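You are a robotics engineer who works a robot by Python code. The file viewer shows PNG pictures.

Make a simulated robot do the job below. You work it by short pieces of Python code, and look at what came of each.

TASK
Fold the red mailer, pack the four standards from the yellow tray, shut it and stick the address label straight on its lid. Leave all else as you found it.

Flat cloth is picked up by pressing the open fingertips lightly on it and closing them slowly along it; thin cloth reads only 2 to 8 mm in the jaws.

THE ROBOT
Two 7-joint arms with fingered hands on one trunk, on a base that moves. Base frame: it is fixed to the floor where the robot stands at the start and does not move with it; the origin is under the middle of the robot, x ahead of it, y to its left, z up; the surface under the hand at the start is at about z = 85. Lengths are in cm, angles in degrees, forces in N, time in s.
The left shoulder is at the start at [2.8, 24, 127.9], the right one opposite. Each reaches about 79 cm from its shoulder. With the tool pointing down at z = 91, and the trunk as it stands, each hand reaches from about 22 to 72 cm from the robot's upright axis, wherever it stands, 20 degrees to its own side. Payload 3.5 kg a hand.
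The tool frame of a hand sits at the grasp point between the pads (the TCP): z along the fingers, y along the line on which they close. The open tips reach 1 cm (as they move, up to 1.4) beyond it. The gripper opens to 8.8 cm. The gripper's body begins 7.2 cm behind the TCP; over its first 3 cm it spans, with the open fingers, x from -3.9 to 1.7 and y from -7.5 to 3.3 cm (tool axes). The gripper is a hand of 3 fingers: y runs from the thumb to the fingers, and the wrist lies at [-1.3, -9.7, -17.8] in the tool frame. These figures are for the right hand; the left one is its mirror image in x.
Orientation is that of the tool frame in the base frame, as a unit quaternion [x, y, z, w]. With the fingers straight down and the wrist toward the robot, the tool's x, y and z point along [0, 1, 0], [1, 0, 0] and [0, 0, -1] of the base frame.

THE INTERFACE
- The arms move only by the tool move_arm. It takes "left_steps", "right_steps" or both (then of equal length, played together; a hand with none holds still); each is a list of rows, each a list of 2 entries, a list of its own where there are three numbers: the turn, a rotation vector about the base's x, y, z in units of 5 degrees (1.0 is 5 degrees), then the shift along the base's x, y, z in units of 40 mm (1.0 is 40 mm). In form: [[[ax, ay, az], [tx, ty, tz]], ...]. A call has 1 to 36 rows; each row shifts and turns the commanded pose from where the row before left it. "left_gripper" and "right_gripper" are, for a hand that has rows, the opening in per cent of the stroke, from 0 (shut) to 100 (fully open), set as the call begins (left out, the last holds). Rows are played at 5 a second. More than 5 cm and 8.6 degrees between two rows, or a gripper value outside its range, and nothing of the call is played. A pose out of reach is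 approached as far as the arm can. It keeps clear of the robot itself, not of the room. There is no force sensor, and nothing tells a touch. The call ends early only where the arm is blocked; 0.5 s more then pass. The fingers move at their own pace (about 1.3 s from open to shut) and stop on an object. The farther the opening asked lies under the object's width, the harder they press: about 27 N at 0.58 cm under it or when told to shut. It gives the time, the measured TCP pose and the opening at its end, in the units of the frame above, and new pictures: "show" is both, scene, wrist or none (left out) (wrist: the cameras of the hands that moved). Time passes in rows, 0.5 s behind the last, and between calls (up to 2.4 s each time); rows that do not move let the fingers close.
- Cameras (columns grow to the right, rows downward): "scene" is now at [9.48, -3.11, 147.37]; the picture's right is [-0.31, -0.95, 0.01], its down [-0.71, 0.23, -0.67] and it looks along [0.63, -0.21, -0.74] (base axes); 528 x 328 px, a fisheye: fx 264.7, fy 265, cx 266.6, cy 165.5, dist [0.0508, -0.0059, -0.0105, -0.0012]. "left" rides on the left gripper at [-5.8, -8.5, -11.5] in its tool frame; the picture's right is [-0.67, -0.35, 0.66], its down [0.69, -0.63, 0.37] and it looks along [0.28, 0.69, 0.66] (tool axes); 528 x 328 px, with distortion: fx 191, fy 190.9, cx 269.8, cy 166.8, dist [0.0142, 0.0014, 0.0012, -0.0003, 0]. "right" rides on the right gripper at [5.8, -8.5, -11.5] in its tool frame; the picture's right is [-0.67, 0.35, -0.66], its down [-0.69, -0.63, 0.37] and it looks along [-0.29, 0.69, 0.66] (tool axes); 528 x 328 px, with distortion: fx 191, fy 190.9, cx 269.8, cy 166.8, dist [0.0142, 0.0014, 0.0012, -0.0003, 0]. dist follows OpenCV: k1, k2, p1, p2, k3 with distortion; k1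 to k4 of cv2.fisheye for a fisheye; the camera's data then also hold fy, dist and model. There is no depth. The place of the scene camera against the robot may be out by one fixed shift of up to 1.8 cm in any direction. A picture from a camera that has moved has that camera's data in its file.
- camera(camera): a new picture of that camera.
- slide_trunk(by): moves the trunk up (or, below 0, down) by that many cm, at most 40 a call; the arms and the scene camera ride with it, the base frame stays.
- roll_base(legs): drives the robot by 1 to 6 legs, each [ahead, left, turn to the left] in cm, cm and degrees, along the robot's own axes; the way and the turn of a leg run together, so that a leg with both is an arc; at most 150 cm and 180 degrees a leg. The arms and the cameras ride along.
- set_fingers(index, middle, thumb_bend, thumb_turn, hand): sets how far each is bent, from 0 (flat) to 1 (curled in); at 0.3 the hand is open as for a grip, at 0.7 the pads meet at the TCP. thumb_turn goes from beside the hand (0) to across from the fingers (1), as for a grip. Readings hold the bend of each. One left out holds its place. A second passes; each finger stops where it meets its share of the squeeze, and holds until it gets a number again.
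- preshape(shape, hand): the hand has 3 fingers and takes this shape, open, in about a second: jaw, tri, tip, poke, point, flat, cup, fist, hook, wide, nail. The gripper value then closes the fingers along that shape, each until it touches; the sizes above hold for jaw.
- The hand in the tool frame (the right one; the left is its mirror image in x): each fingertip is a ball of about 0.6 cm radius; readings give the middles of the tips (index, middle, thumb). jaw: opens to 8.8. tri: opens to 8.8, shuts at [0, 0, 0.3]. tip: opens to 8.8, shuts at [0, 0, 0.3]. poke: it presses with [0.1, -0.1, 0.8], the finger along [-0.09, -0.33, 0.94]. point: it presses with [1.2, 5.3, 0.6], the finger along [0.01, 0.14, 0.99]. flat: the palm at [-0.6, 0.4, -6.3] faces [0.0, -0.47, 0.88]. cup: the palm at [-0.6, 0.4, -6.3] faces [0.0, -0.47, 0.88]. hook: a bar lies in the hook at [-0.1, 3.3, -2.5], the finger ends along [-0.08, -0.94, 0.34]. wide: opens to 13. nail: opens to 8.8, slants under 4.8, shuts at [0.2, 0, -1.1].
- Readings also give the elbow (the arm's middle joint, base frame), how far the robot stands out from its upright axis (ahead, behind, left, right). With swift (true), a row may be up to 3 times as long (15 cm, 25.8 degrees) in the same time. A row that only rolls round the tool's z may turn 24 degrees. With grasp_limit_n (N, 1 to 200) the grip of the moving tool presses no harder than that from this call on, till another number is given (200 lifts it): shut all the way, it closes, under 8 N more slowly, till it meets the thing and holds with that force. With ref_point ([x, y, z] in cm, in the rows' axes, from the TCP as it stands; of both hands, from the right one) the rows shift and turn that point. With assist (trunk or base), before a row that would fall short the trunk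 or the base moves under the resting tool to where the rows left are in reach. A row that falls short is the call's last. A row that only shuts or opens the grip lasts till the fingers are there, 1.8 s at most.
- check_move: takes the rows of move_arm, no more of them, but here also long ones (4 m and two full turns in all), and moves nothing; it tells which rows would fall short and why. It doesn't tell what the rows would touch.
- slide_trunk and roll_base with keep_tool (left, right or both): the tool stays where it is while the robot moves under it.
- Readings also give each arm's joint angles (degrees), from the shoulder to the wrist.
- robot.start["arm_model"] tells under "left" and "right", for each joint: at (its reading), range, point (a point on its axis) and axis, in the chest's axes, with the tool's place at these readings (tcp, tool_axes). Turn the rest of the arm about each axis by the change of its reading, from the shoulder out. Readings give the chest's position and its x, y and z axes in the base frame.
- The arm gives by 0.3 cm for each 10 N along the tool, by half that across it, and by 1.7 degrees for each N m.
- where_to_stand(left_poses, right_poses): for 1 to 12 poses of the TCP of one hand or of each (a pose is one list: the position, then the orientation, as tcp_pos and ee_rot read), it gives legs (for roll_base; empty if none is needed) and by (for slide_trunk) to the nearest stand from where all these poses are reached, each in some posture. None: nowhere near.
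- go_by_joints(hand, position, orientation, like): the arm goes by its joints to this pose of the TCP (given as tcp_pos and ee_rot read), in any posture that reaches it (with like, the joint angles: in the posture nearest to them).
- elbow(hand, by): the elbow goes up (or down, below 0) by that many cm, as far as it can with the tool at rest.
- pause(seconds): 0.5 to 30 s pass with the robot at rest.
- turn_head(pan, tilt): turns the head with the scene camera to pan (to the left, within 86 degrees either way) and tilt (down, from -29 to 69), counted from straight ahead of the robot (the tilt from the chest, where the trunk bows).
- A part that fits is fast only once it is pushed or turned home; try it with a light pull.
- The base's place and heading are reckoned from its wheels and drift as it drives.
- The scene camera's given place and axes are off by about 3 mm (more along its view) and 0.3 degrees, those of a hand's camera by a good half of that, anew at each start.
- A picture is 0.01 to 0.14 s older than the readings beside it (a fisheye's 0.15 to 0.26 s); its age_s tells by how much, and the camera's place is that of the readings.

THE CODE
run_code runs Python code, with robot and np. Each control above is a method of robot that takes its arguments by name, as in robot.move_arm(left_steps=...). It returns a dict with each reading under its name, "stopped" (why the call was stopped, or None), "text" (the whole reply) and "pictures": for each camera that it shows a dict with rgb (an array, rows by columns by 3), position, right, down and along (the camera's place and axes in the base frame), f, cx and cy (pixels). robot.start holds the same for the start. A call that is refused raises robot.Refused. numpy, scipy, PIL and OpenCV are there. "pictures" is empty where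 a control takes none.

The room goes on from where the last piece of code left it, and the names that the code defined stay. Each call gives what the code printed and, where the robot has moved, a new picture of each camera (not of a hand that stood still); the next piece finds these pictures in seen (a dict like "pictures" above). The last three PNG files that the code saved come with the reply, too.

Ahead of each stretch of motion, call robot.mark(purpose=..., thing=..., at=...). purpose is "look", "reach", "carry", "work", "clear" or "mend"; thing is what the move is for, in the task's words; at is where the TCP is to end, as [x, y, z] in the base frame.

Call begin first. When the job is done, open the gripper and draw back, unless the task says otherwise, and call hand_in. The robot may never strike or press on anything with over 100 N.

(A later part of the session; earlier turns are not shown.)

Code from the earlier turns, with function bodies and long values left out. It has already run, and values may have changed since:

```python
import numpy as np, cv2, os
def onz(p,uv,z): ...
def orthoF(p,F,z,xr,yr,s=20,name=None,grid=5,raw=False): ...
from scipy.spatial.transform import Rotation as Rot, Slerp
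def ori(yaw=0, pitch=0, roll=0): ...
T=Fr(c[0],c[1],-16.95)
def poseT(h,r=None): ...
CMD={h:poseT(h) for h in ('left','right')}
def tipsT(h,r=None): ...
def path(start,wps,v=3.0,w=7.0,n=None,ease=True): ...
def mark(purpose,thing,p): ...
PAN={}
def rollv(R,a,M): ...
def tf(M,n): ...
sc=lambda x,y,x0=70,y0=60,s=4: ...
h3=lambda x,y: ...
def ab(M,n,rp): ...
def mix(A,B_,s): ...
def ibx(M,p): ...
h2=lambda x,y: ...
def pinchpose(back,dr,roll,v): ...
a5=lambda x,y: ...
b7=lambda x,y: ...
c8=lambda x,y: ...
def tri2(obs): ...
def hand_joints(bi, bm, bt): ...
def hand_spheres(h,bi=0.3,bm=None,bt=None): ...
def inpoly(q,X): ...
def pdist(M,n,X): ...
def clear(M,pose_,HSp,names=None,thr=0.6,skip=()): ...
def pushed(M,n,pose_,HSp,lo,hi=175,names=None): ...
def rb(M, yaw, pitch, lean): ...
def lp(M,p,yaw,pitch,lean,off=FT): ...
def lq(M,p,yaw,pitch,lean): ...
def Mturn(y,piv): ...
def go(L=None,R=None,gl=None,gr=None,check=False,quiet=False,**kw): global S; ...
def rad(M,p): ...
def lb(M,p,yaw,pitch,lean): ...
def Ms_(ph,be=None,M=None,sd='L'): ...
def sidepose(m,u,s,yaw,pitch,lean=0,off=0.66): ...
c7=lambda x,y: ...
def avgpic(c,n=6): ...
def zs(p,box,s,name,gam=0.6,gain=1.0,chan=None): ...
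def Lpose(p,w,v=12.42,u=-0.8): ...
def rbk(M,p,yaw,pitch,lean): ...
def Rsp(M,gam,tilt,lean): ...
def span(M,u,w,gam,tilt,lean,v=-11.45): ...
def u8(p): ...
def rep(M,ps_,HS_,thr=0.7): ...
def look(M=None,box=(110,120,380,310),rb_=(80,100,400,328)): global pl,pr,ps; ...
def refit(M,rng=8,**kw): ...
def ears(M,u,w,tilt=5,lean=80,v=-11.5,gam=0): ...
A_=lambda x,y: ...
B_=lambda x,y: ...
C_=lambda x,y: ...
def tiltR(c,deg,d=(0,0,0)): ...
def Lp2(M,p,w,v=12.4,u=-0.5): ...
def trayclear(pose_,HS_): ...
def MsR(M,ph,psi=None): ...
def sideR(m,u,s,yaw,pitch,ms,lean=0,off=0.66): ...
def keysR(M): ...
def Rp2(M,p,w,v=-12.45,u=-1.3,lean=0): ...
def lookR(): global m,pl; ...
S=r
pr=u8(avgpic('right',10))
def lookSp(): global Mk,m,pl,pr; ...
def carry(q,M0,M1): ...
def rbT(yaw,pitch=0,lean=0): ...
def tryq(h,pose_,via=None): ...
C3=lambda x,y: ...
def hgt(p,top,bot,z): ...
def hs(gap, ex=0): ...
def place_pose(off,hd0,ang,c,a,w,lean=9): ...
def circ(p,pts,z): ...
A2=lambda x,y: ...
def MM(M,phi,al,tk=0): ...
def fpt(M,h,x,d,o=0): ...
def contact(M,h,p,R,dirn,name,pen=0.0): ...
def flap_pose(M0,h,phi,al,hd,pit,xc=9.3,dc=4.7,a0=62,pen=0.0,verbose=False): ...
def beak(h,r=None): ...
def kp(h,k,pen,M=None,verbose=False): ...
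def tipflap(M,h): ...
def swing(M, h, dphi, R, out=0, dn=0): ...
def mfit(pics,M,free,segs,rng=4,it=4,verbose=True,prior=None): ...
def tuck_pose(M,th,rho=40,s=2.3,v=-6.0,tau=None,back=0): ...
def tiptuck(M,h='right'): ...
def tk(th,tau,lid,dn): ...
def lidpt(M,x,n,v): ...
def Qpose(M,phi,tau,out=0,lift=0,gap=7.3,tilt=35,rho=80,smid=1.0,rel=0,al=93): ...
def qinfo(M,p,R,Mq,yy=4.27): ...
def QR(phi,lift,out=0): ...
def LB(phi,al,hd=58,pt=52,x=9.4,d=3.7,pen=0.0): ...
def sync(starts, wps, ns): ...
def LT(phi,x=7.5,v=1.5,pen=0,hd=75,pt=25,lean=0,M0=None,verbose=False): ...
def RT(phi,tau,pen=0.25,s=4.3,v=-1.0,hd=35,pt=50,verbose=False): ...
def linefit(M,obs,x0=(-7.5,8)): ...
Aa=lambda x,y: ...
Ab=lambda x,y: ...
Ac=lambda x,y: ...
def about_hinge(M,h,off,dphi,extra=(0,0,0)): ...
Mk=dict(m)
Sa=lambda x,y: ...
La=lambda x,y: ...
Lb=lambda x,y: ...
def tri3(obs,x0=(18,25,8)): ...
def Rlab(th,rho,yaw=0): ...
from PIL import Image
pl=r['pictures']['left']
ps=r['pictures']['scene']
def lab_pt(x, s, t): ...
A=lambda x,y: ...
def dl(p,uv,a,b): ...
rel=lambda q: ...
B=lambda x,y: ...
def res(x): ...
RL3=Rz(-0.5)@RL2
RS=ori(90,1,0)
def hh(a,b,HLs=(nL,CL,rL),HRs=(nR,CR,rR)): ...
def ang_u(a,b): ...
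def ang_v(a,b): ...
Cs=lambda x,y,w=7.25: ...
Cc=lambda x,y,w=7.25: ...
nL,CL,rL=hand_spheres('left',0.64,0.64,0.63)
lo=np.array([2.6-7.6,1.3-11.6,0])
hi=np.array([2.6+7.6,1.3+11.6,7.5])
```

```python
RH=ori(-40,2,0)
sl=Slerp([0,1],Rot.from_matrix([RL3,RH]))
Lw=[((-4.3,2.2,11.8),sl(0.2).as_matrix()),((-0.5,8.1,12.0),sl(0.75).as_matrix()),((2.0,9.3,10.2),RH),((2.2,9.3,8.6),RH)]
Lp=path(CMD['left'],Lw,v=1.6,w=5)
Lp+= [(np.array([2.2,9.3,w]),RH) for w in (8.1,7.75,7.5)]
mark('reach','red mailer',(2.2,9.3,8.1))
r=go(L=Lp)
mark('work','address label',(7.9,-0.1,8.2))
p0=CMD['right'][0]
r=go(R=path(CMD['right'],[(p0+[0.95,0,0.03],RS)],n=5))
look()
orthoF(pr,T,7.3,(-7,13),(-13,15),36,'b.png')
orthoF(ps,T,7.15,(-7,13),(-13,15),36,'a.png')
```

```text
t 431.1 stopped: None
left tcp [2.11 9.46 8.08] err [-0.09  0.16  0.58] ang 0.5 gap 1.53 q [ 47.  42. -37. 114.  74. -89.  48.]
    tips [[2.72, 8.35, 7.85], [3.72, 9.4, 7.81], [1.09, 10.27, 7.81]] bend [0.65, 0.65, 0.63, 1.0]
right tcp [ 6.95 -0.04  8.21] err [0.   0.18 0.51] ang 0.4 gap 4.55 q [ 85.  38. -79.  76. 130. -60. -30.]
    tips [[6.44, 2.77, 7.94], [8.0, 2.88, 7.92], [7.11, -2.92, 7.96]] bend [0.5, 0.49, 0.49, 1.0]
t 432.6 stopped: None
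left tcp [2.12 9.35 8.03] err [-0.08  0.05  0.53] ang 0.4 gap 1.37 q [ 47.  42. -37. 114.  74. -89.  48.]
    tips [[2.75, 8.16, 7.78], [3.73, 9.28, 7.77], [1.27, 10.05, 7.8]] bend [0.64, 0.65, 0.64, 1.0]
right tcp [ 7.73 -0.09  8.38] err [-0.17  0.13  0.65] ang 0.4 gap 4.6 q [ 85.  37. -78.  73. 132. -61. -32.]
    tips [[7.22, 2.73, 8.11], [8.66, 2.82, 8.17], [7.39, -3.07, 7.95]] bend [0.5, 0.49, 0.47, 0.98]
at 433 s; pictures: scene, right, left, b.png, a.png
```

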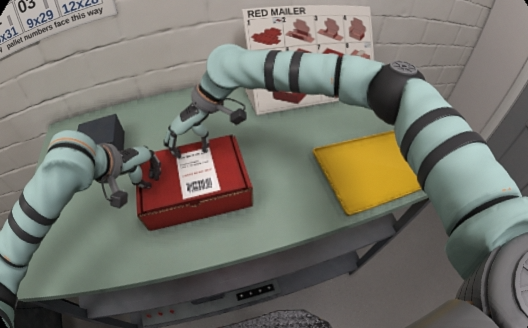

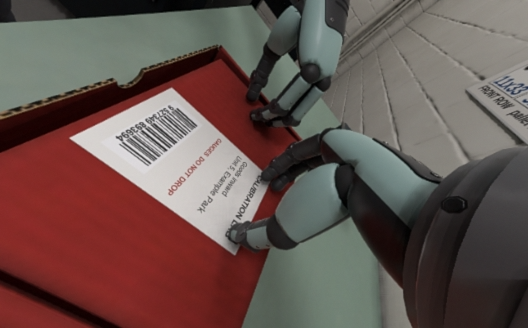

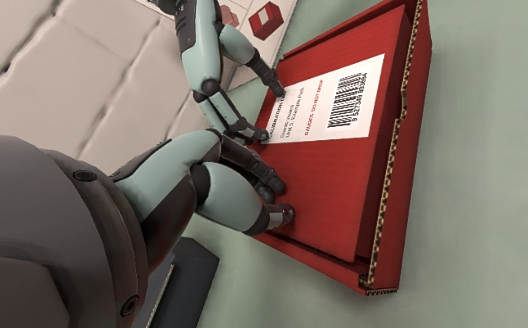

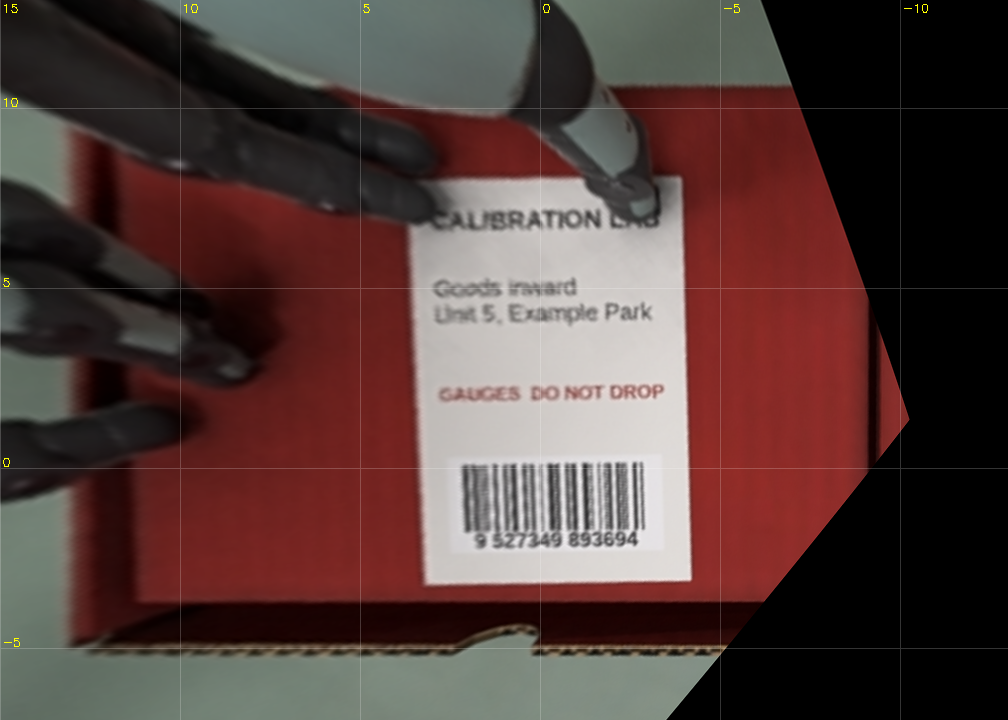

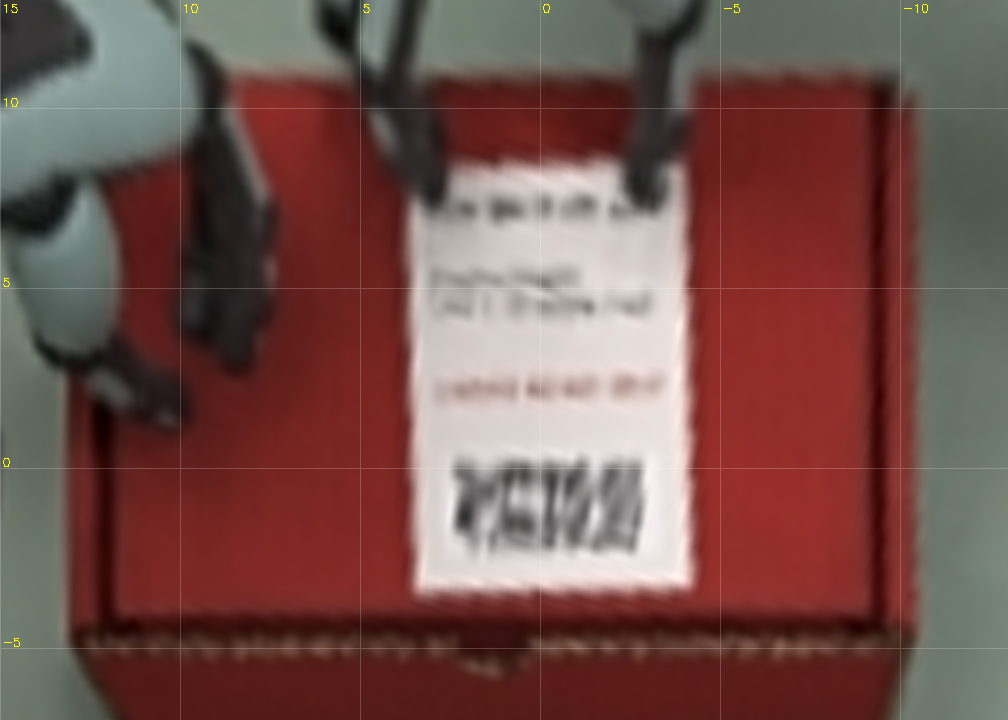

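```python
mark('work','address label',(-2.6,-0.3,7.9))
r=go(R=path(CMD['right'],[((6.9,-0.3,7.8),RS),((2.2,-0.38,7.6),RS),((-2.7,-0.45,7.38),RS)],v=0.55))
look()
orthoF(ps,T,7.15,(-7,13),(-13,15),36,'a.png')
Image.fromarray(pl['rgb']).resize((1056,656),Image.LANCZOS).save('b.png')
```

```text
t 437.7 stopped: None
left tcp [2.1  9.4  8.06] err [-0.1   0.1   0.56] ang 0.6 gap 1.38 q [ 47.  42. -37. 114.  74. -89.  48.]
    tips [[2.66, 8.26, 7.72], [3.71, 9.23, 7.72], [1.0, 10.3, 7.73]] bend [0.65, 0.64, 0.64, 1.0]
right tcp [-2.7  -0.45  7.92] err [ 0.   -0.    0.54] ang 0.5 gap 4.53 q [ 87.  48. -86. 104. 114. -45. -14.]
    tips [[-3.23, 2.36, 7.65], [-1.79, 2.47, 7.71], [-2.54, -3.27, 7.61]] bend [0.5, 0.49, 0.51, 1.0]
at 438 s; pictures: scene, right, a.png, b.png
```

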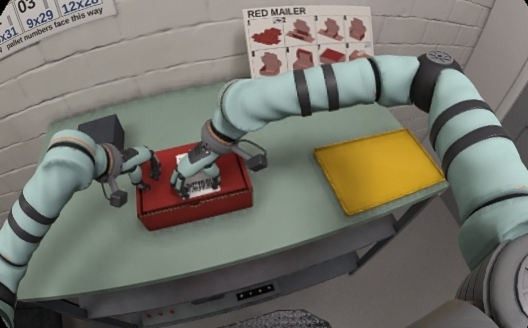

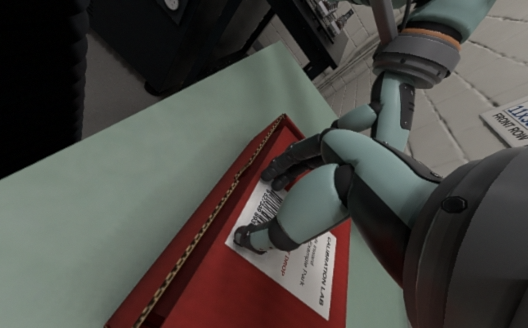

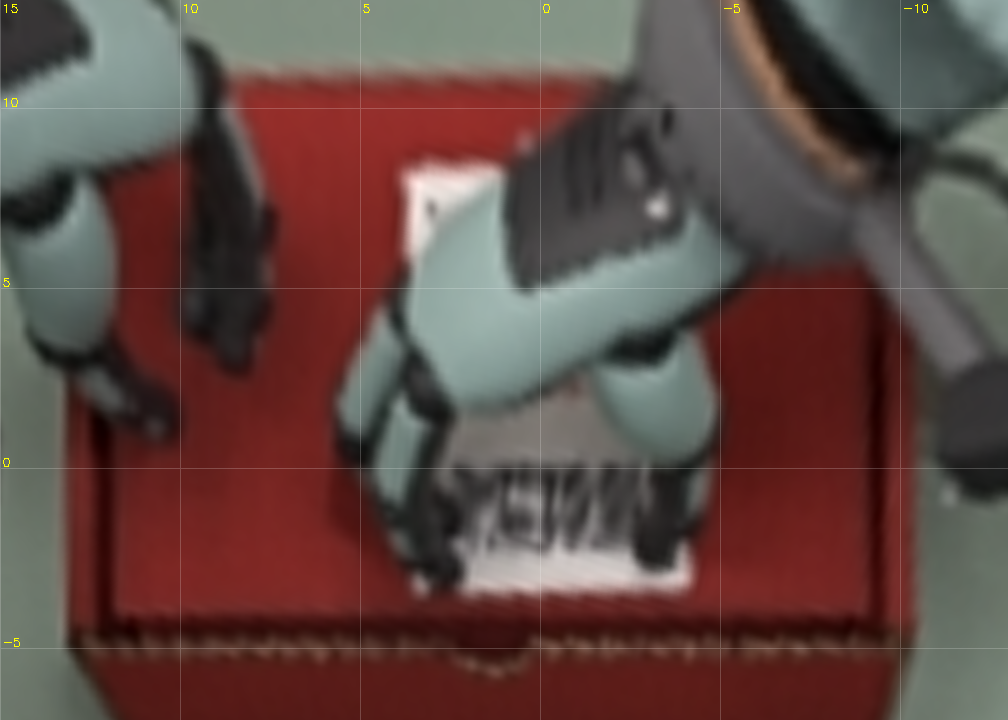

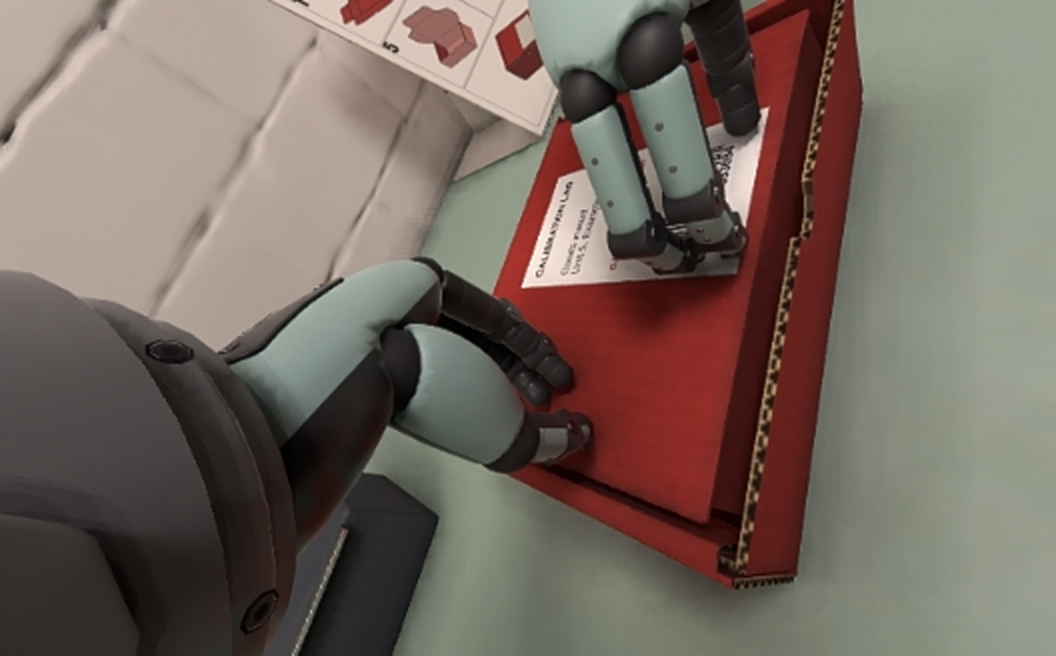

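```python
mark('work','address label',(7.4,-0.3,8.3))
r=go(R=path(CMD['right'],[((-2.4,-0.42,8.9),RS),((2.5,-0.35,9.5),RS),((7.1,-0.27,9.2),RS),((7.4,-0.25,8.6),RS)],v=1.2),gr=9,quiet=True)
print(S['right_finger_gap'],tipsT('right').round(2))
mark('work','address label',(-2.7,-0.4,7.9))
Rp=[(np.array([7.4,-0.25,8.15]),RS),(np.array([7.35,-0.25,7.85]),RS)]+path((np.array([7.35,-0.25,7.85]),RS),[((2.2,-0.35,7.6),RS),((-2.75,-0.42,7.38),RS)],v=0.6)
p0=CMD['left'][0]
Lp=path(CMD['left'],[(p0+[-0.25,0,0],RH)],n=len(Rp))
r=go(L=Lp,R=Rp)
look()
orthoF(ps,T,7.15,(-7,13),(-13,15),36,'a.png')
Image.fromarray(pl['rgb']).resize((1056,656),Image.LANCZOS).save('b.png')
```

```text
1.03 [[ 6.78  0.71  8.44]
 [ 8.23  0.79  8.34]
 [ 7.26 -1.58  8.44]]
t 446.0 stopped: None
left tcp [2.03 9.32 8.02] err [0.08 0.02 0.52] ang 0.5 gap 1.46 q [ 47.  42. -37. 114.  74. -89.  48.]
    tips [[2.59, 8.19, 7.68], [3.59, 9.28, 7.77], [1.04, 10.19, 7.81]] bend [0.65, 0.64, 0.64, 1.0]
right tcp [-2.47 -0.54  8.13] err [ 0.28 -0.12  0.75] ang 0.2 gap 1.24 q [ 86.  48. -86. 104. 114. -45. -14.]
    tips [[-2.97, 0.55, 7.79], [-1.57, 0.75, 7.83], [-2.54, -1.89, 7.85]] bend [0.65, 0.65, 0.64, 1.0]
at 446 s; pictures: scene, right, a.png, b.png
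```

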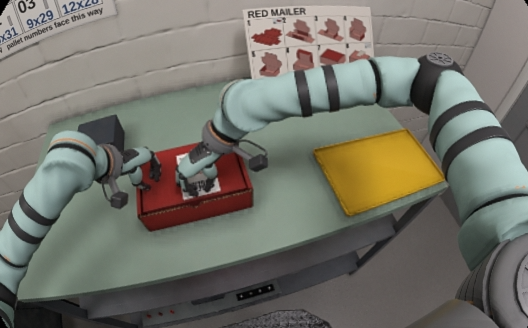

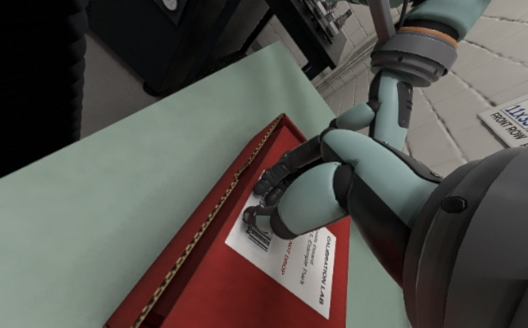

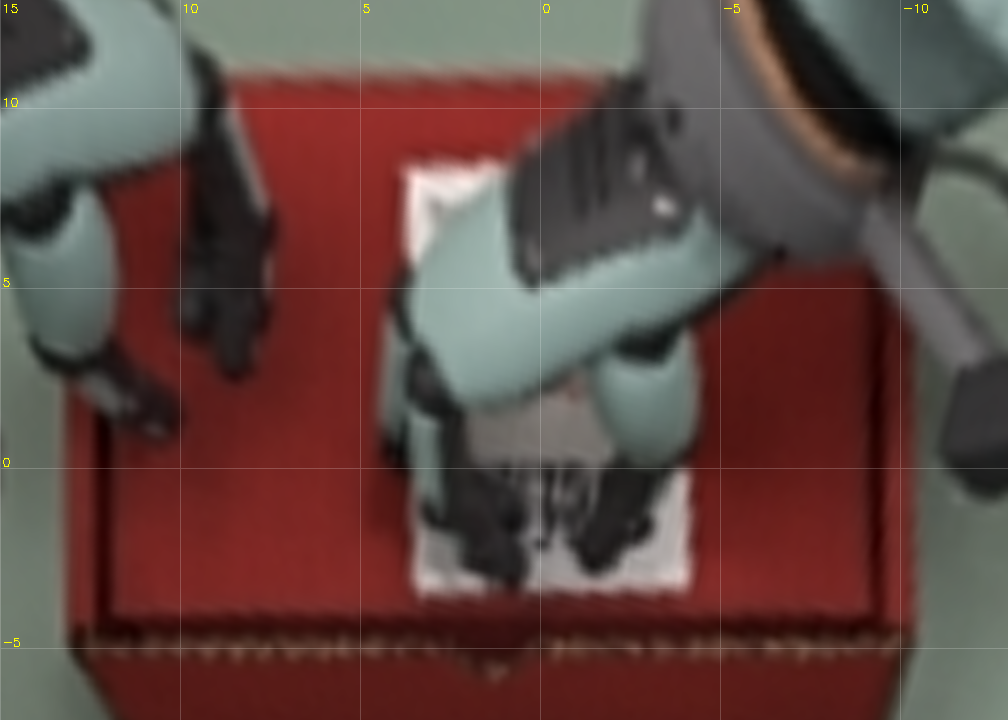

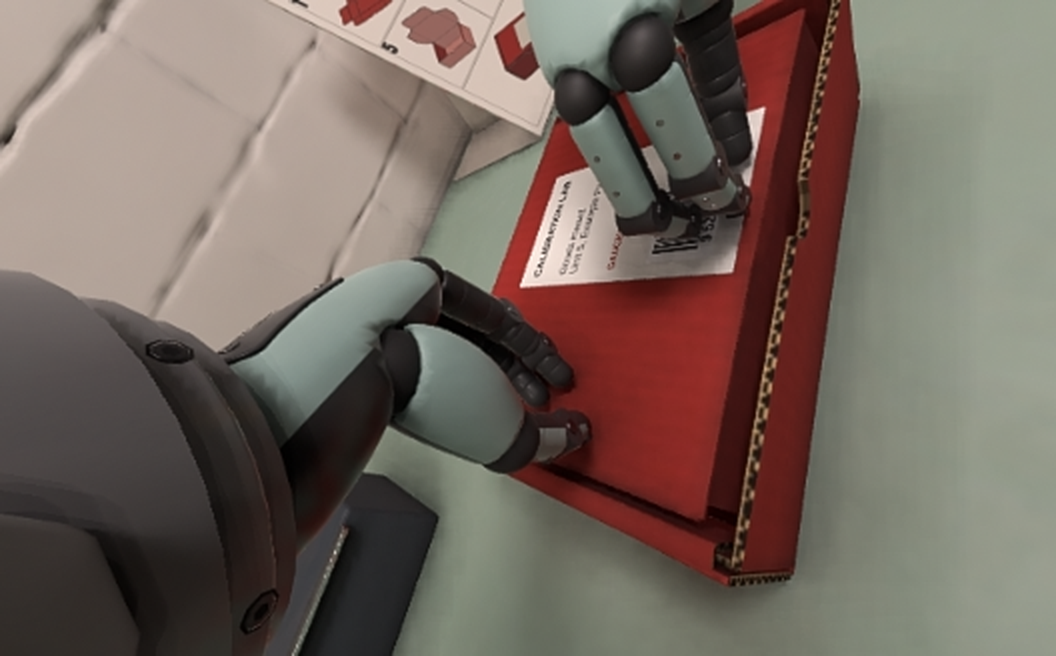

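```python
zs(pl,(250,45,400,165),7,'a.png',gam=0.7)
zs(pr,(205,160,355,325),6,'b.png',gam=0.7)
orthoF(pl,T,7.1,(-6,11),(-6,8),60,'c.png')
```

```text
at 446 s; pictures: a.png, b.png, c.png
```

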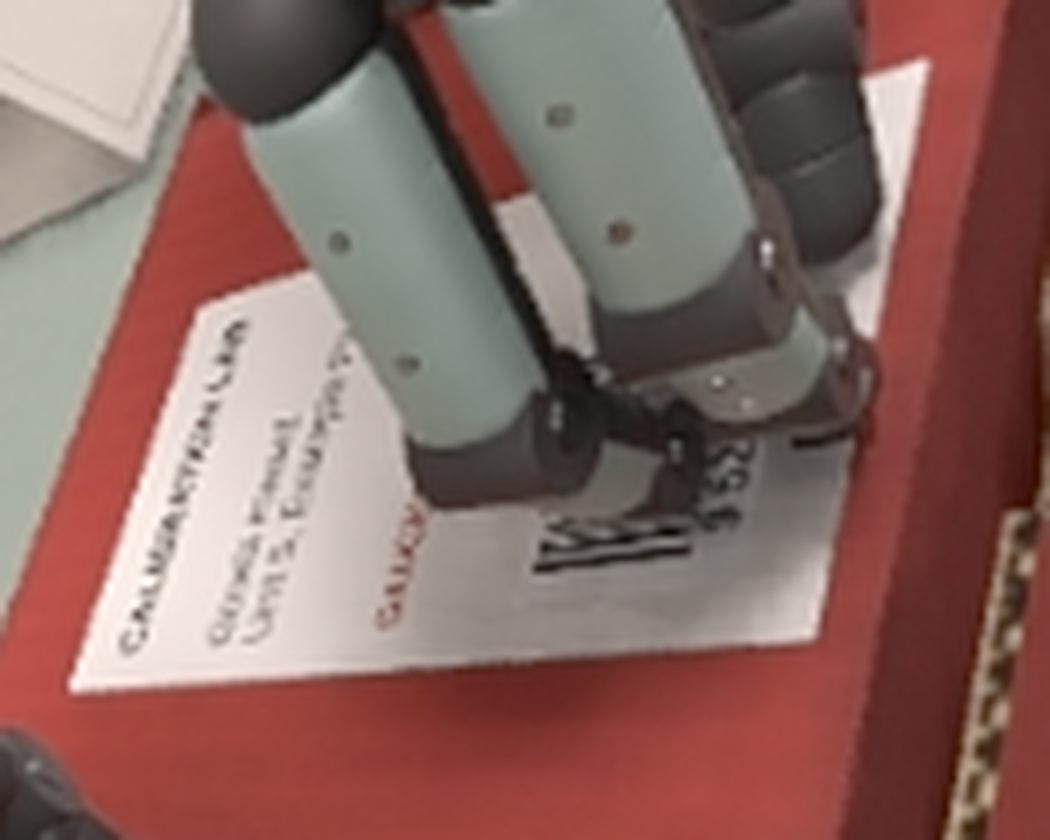

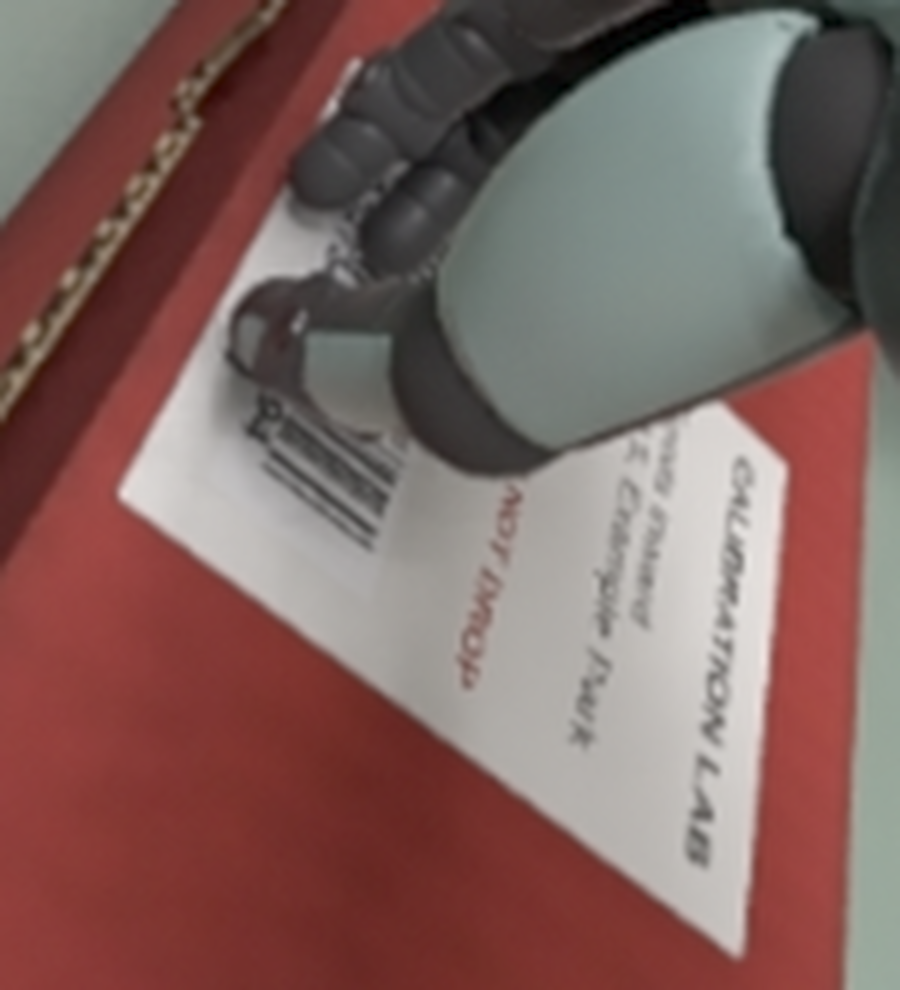

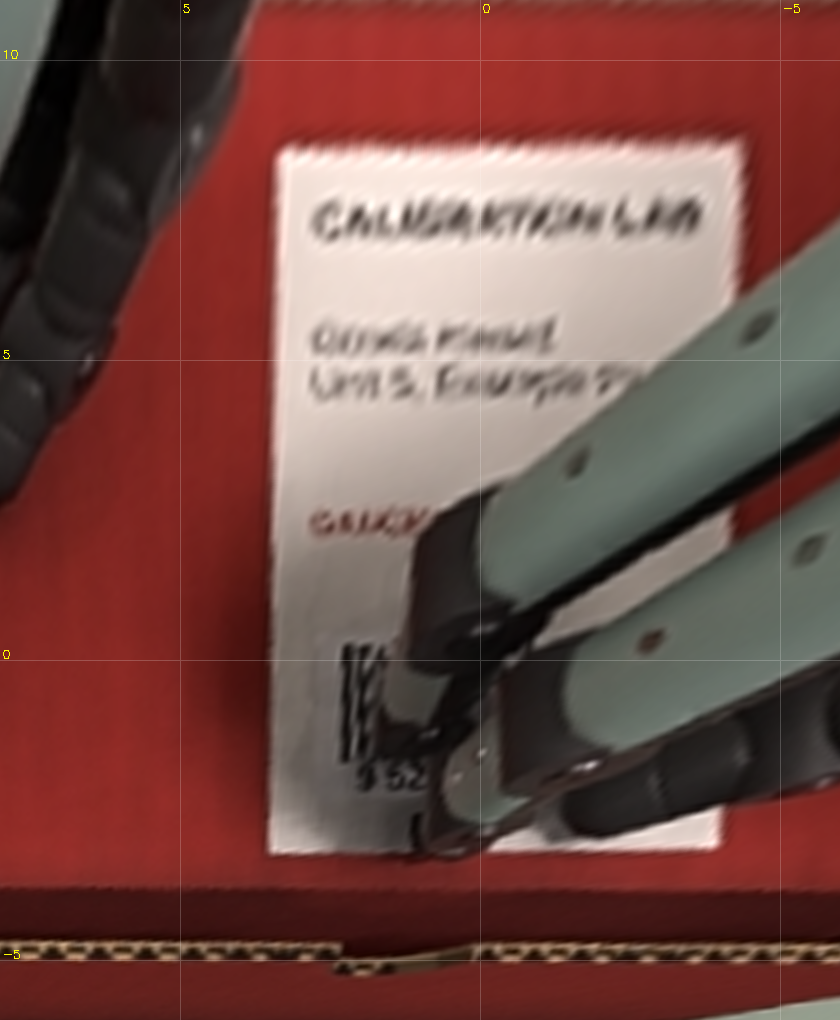

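```python
pL,pR=CMD['left'][0],CMD['right'][0]
L1=path(CMD['left'],[(pL+[0,0.05,1.6],RH),(pL+[-0.5,2.0,5.0],RH)],n=6)
R1=path(CMD['right'],[(pR+[0.1,0,1.6],RS),(pR+[0,-2.5,5.5],RS)],n=6)
L2=path(L1[-1],[((-1.5,17,18),ori(-38,14,0)),((-4,23,21),ori(-35,25,0))],n=12)
R2=path(R1[-1],[((-3.3,-12,18.5),ori(78,12,0)),((-4,-20,21),ori(62,25,0))],n=12)
c=go(L=L1+L2,R=R1+R2,check=True)
if 'every row is in reach' in c['text']:
    mark('clear','red mailer',(-4,-20,21))
    go(L=L1,R=R1,quiet=True)
    r=go(L=L2,R=R2,gl=100,gr=70)
    robot.pause(seconds=2)
    look()
    orthoF(ps,T,7.15,(-7,13),(-13,15),36,'a.png')
    Image.fromarray(pl['rgb']).resize((1056,656),Image.LANCZOS).save('b.png')
    Image.fromarray(pr['rgb']).resize((1056,656),Image.LANCZOS).save('c.png')
```

```text
left 18 rows; max step 1.7 cm 2.7 deg
right 18 rows; max step 2.1 cm 4.7 deg
every row is in reach
left fingertips at the last pose, as now bent (base frame): [[56.2, -10.3, 106.5], [57.4, -9.5, 106.5], [55.2, -8.2, 105.5]]
right fingertips at the last pose, as now bent (base frame): [[43.7, -48.9, 106.4], [44.7, -49.8, 106.4], [42.4, -50.8, 105.4]]
t 451.1 stopped: None
left tcp [-4.03 22.76 21.33] err [-0.03 -0.24  0.33] ang 0.3 gap 8.03 q [ 15.  62.   7. 139.  86. -71.  36.]
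    tips [[-0.49, 19.73, 23.24], [0.24, 20.89, 23.05], [-7.69, 25.34, 19.1]] bend [0.3, 0.3, 0.35, 0.97]
right tcp [ -4.12 -20.15  21.22] err [-0.12 -0.15  0.22] ang 0.3 gap 8.93 q [ 64. 101. -63. 128. 152. -25. -49.]
    tips [[-2.45, -15.76, 23.12], [-1.11, -16.33, 23.11], [-6.31, -24.28, 18.92]] bend [0.29, 0.29, 0.29, 0.97]
at 453 s; pictures: scene, right, left, a.png, b.png, c.png
```

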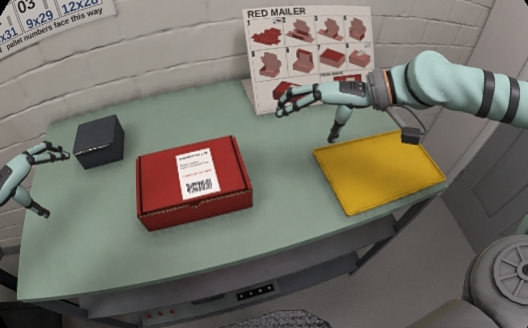

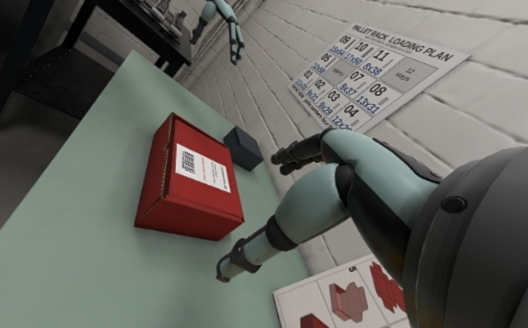

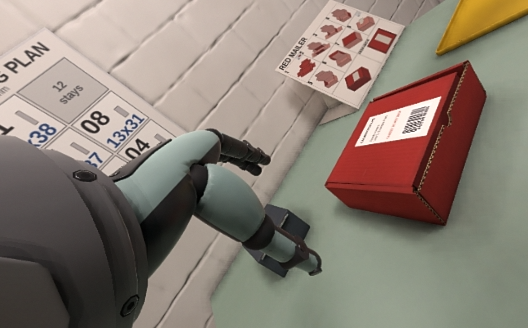

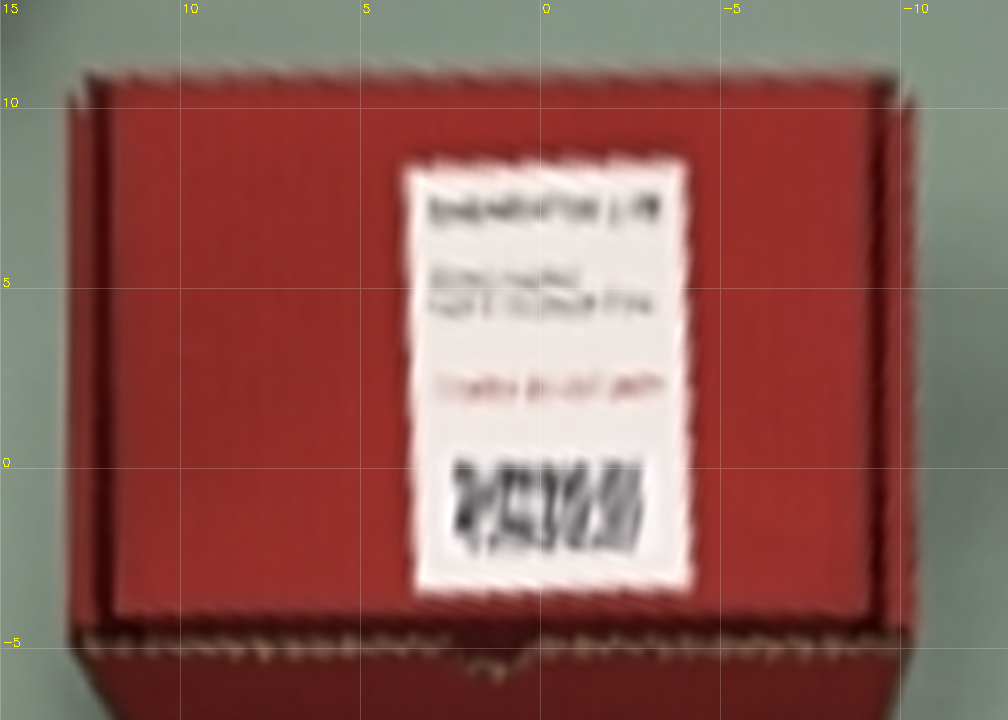

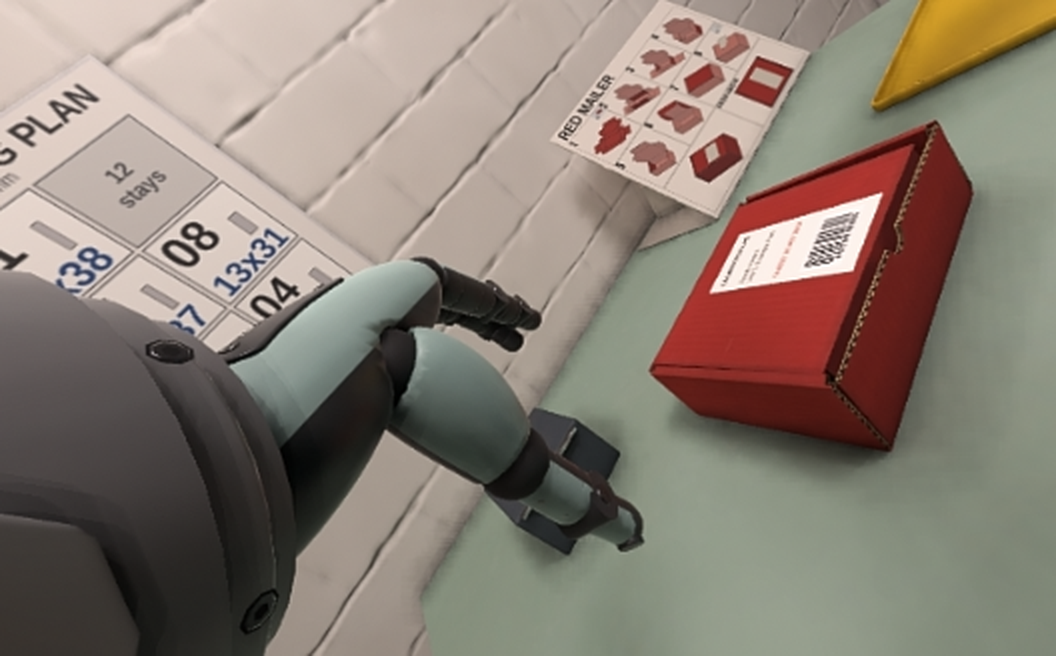

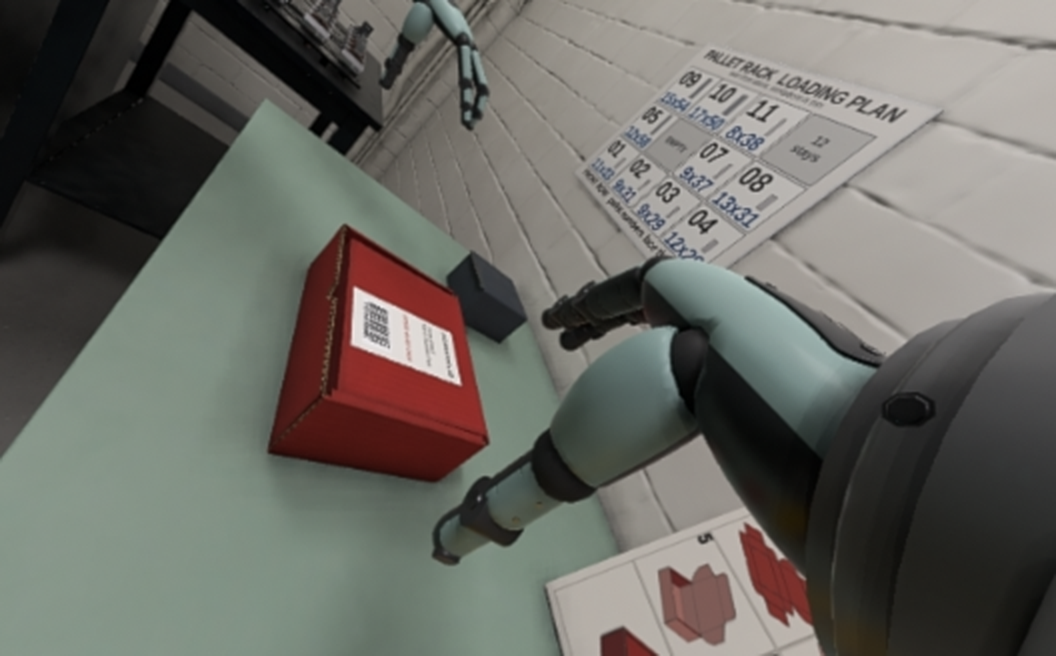

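```python
zs(pl,(315,50,495,235),6,'a.png',gam=0.7)
zs(pr,(125,105,255,248),7,'b.png',gam=0.7)
zs(ps,(128,128,262,238),8,'c.png',gam=0.8)
M3=mfit([ps,pr,pl],Mk,['u','v','yaw','back'],[('base',(-7.5,-11),(-7.5,11)),('back',(14.6,10.4),(14.6,-10.4)),('front',(-7.6,11.5),(-14.6,11.5)),('front',(-7.6,-11.5),(-14.6,-11.5))],4,4)
```

```text
{'u': 2.68, 'v': 1.4, 'yaw': 0.11, 'back': 84.31} n [84 74 74] rms 0.65
at 453 s; pictures: a.png, b.png, c.png
```

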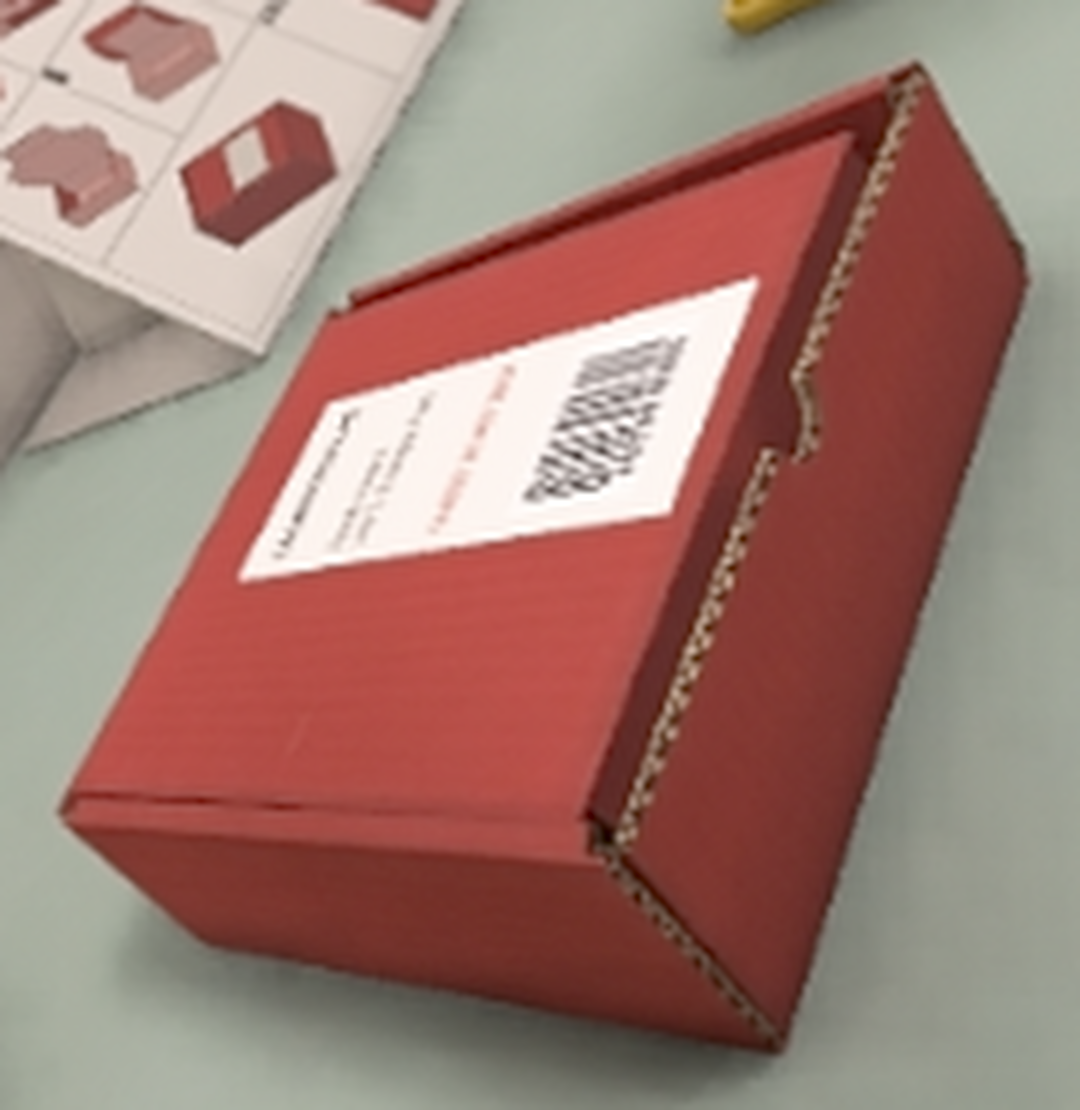

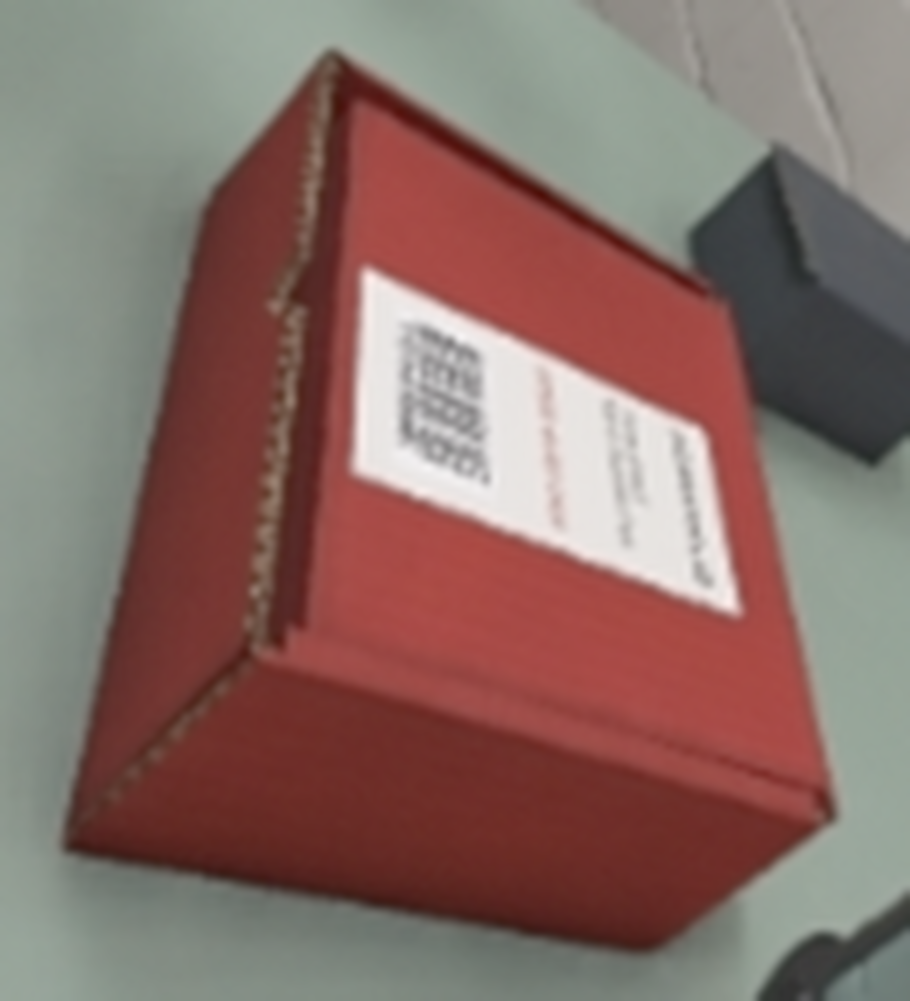

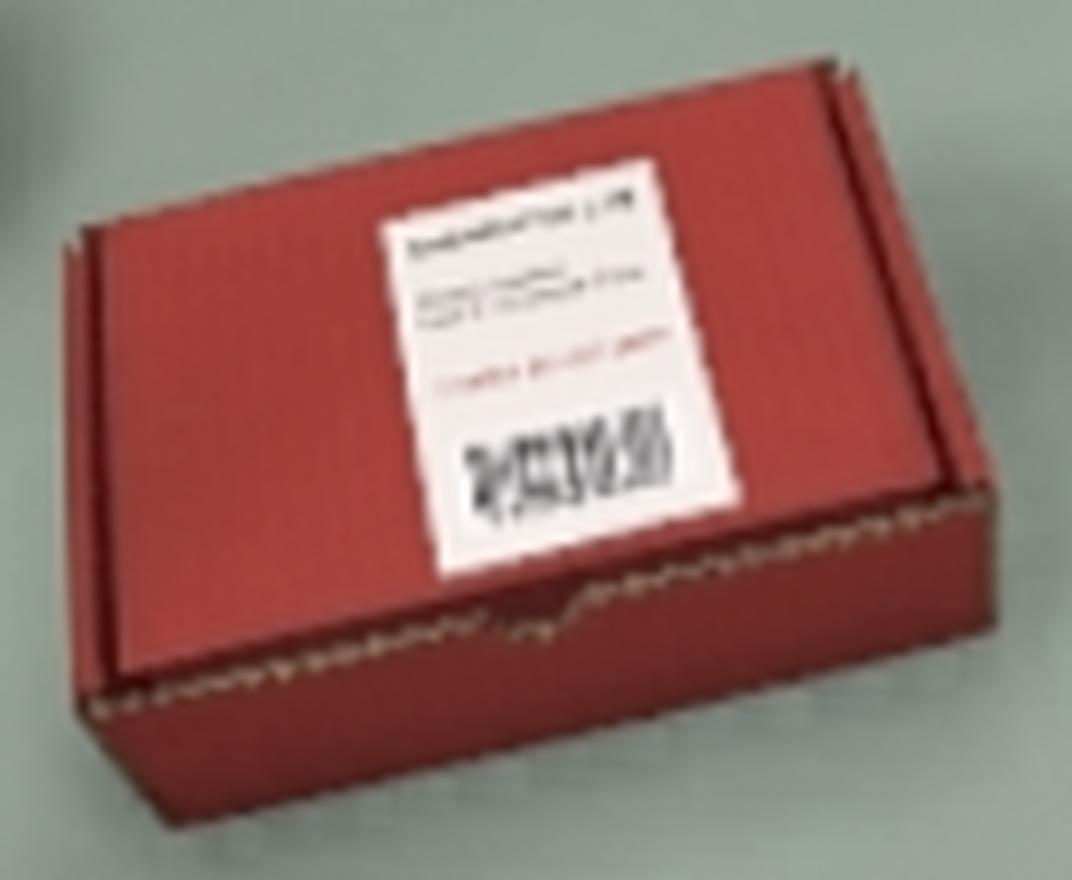

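```python
nR,CR,rR=hand_spheres('right',0.29,0.29,0.29); nL,CL,rL=hand_spheres('left',0.3,0.3,0.35)
def boxd(P,rr,ub=10.85):
    lo=np.array([-4.95,1.4-11.6,0]); hi=np.array([ub,1.4+11.6,7.45])
    return np.linalg.norm(np.maximum(0,np.maximum(lo-P,P-hi)),axis=1)-rr
for yaw in (84,87,90):
    RB=rb(Mk,yaw,1,12); P=np.array([12.6,1.2,6.5])+CR@RB.T; d=boxd(P,rR)
    print(yaw,{str(k):round(float(d[nR==k].min()),2) for k in sorted(set(nR)) if d[nR==k].min()<2.5},(np.array([12.6,1.2,6.5])+np.array(S['right_fingertips'])@RB.T).round(1).tolist())
RF=ori(-35,18,0); pF=np.array([-10.6,6.3,4.2])
P=pF+CL@RF.T; d=boxd(P,rL)
print({str(k):round(float(d[nL==k].min()),2) for k in sorted(set(nL)) if d[nL==k].min()<2.5},(pF+np.array(S['left_fingertips'])@RF.T).round(1).tolist(),'min w',(P[:,2]-rL).min().round(2),'min u',(P[:,0]-rL).min().round(1))
print('wrist',(pF+RF@np.array([1.3,-9.7,-17.8])).round(1))
RB=rb(Mk,87,1,12)
Rw=[((5,-8,15.5),rb(Mk,78,9,8)),((11.8,0,11),RB),((12.6,1.2,8.5),RB),((12.6,1.2,6.3),RB)]
Lw=[((-9,13,13),ori(-35,21,0)),((-11,7,7.5),RF),(pF,RF)]
Rp=path(CMD['right'],Rw,n=19); Lp=path(CMD['left'],Lw,n=19)
go(L=Lp,R=Rp,check=True)
print(np.round([boxd(a[0]+CR@a[1].T,rR).min() for a in Rp],1)); print(np.round([boxd(a[0]+CL@a[1].T,rL).min() for a in Lp],1))
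```

```text
84 {'indexD': 0.65, 'indexM': 0.65, 'indexP': 1.54, 'middleD': 2.25, 'middleM': 2.25, 'thumbD': 0.33, 'thumbM': 0.31, 'thumbP': 2.28} [[12.5, 6.3, 6.3], [14.0, 6.2, 6.6], [12.1, -4.0, 6.2]]
87 {'indexD': 0.4, 'indexM': 0.4, 'indexP': 1.44, 'middleD': 1.98, 'middleM': 1.98, 'thumbD': 0.58, 'thumbM': 0.55, 'thumbP': 2.35} [[12.3, 6.3, 6.3], [13.7, 6.3, 6.5], [12.4, -4.0, 6.3]]
90 {'indexD': 0.15, 'indexM': 0.15, 'indexP': 1.36, 'middleD': 1.71, 'middleM': 1.71, 'middleP': 2.42, 'thumbD': 0.83, 'thumbM': 0.8, 'thumbP': 2.42} [[12.0, 6.2, 6.2], [13.5, 6.3, 6.4], [12.7, -4.0, 6.3]]
{'indexD': 1.46, 'indexM': 1.99, 'middleD': 0.6, 'middleM': 0.76, 'middleP': 1.58} [[-6.9, 3.1, 5.5], [-6.2, 4.3, 5.4], [-14.4, 9.0, 2.5]] min w 2.11 min u -27.9
wrist [-21.9  15.8  18.1]
left 19 rows; max step 1.9 cm 0.6 deg
right 19 rows; max step 2.4 cm 3.2 deg
left hand would fall short: row 5, 6, 7, 8, 9, 10, 11, 12 (row 5: joint 4 at its end (1 is at the shoulder); short by 0.8 cm and 0.0 degrees; another posture of the arm reaches the last pose; with assist the robot looks for a place from which the rows are in reach)
left fingertips at the last pose, as now bent (base frame): [[47.2, -27.3, 90.8], [48.4, -26.4, 90.7], [41.8, -19.4, 87.8]]
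right fingertips at the last pose, as now bent (base frame): [[66.6, -29.7, 91.3], [67.9, -30.1, 91.5], [63.6, -39.5, 91.2]]
[15.2 14.5 13.8 13.  12.3 11.3 10.   8.7  7.4  6.2  5.4  4.8  4.2  3.5  2.8  1.9  1.2  0.7  0.3]
[15.7 14.9 14.1 13.2 12.2 11.1 10.   8.8  7.7  6.5  5.4  4.3  3.4  2.6  1.8  1.2  0.9  0.8  0.6]
at 455 s; pictures: scene
```

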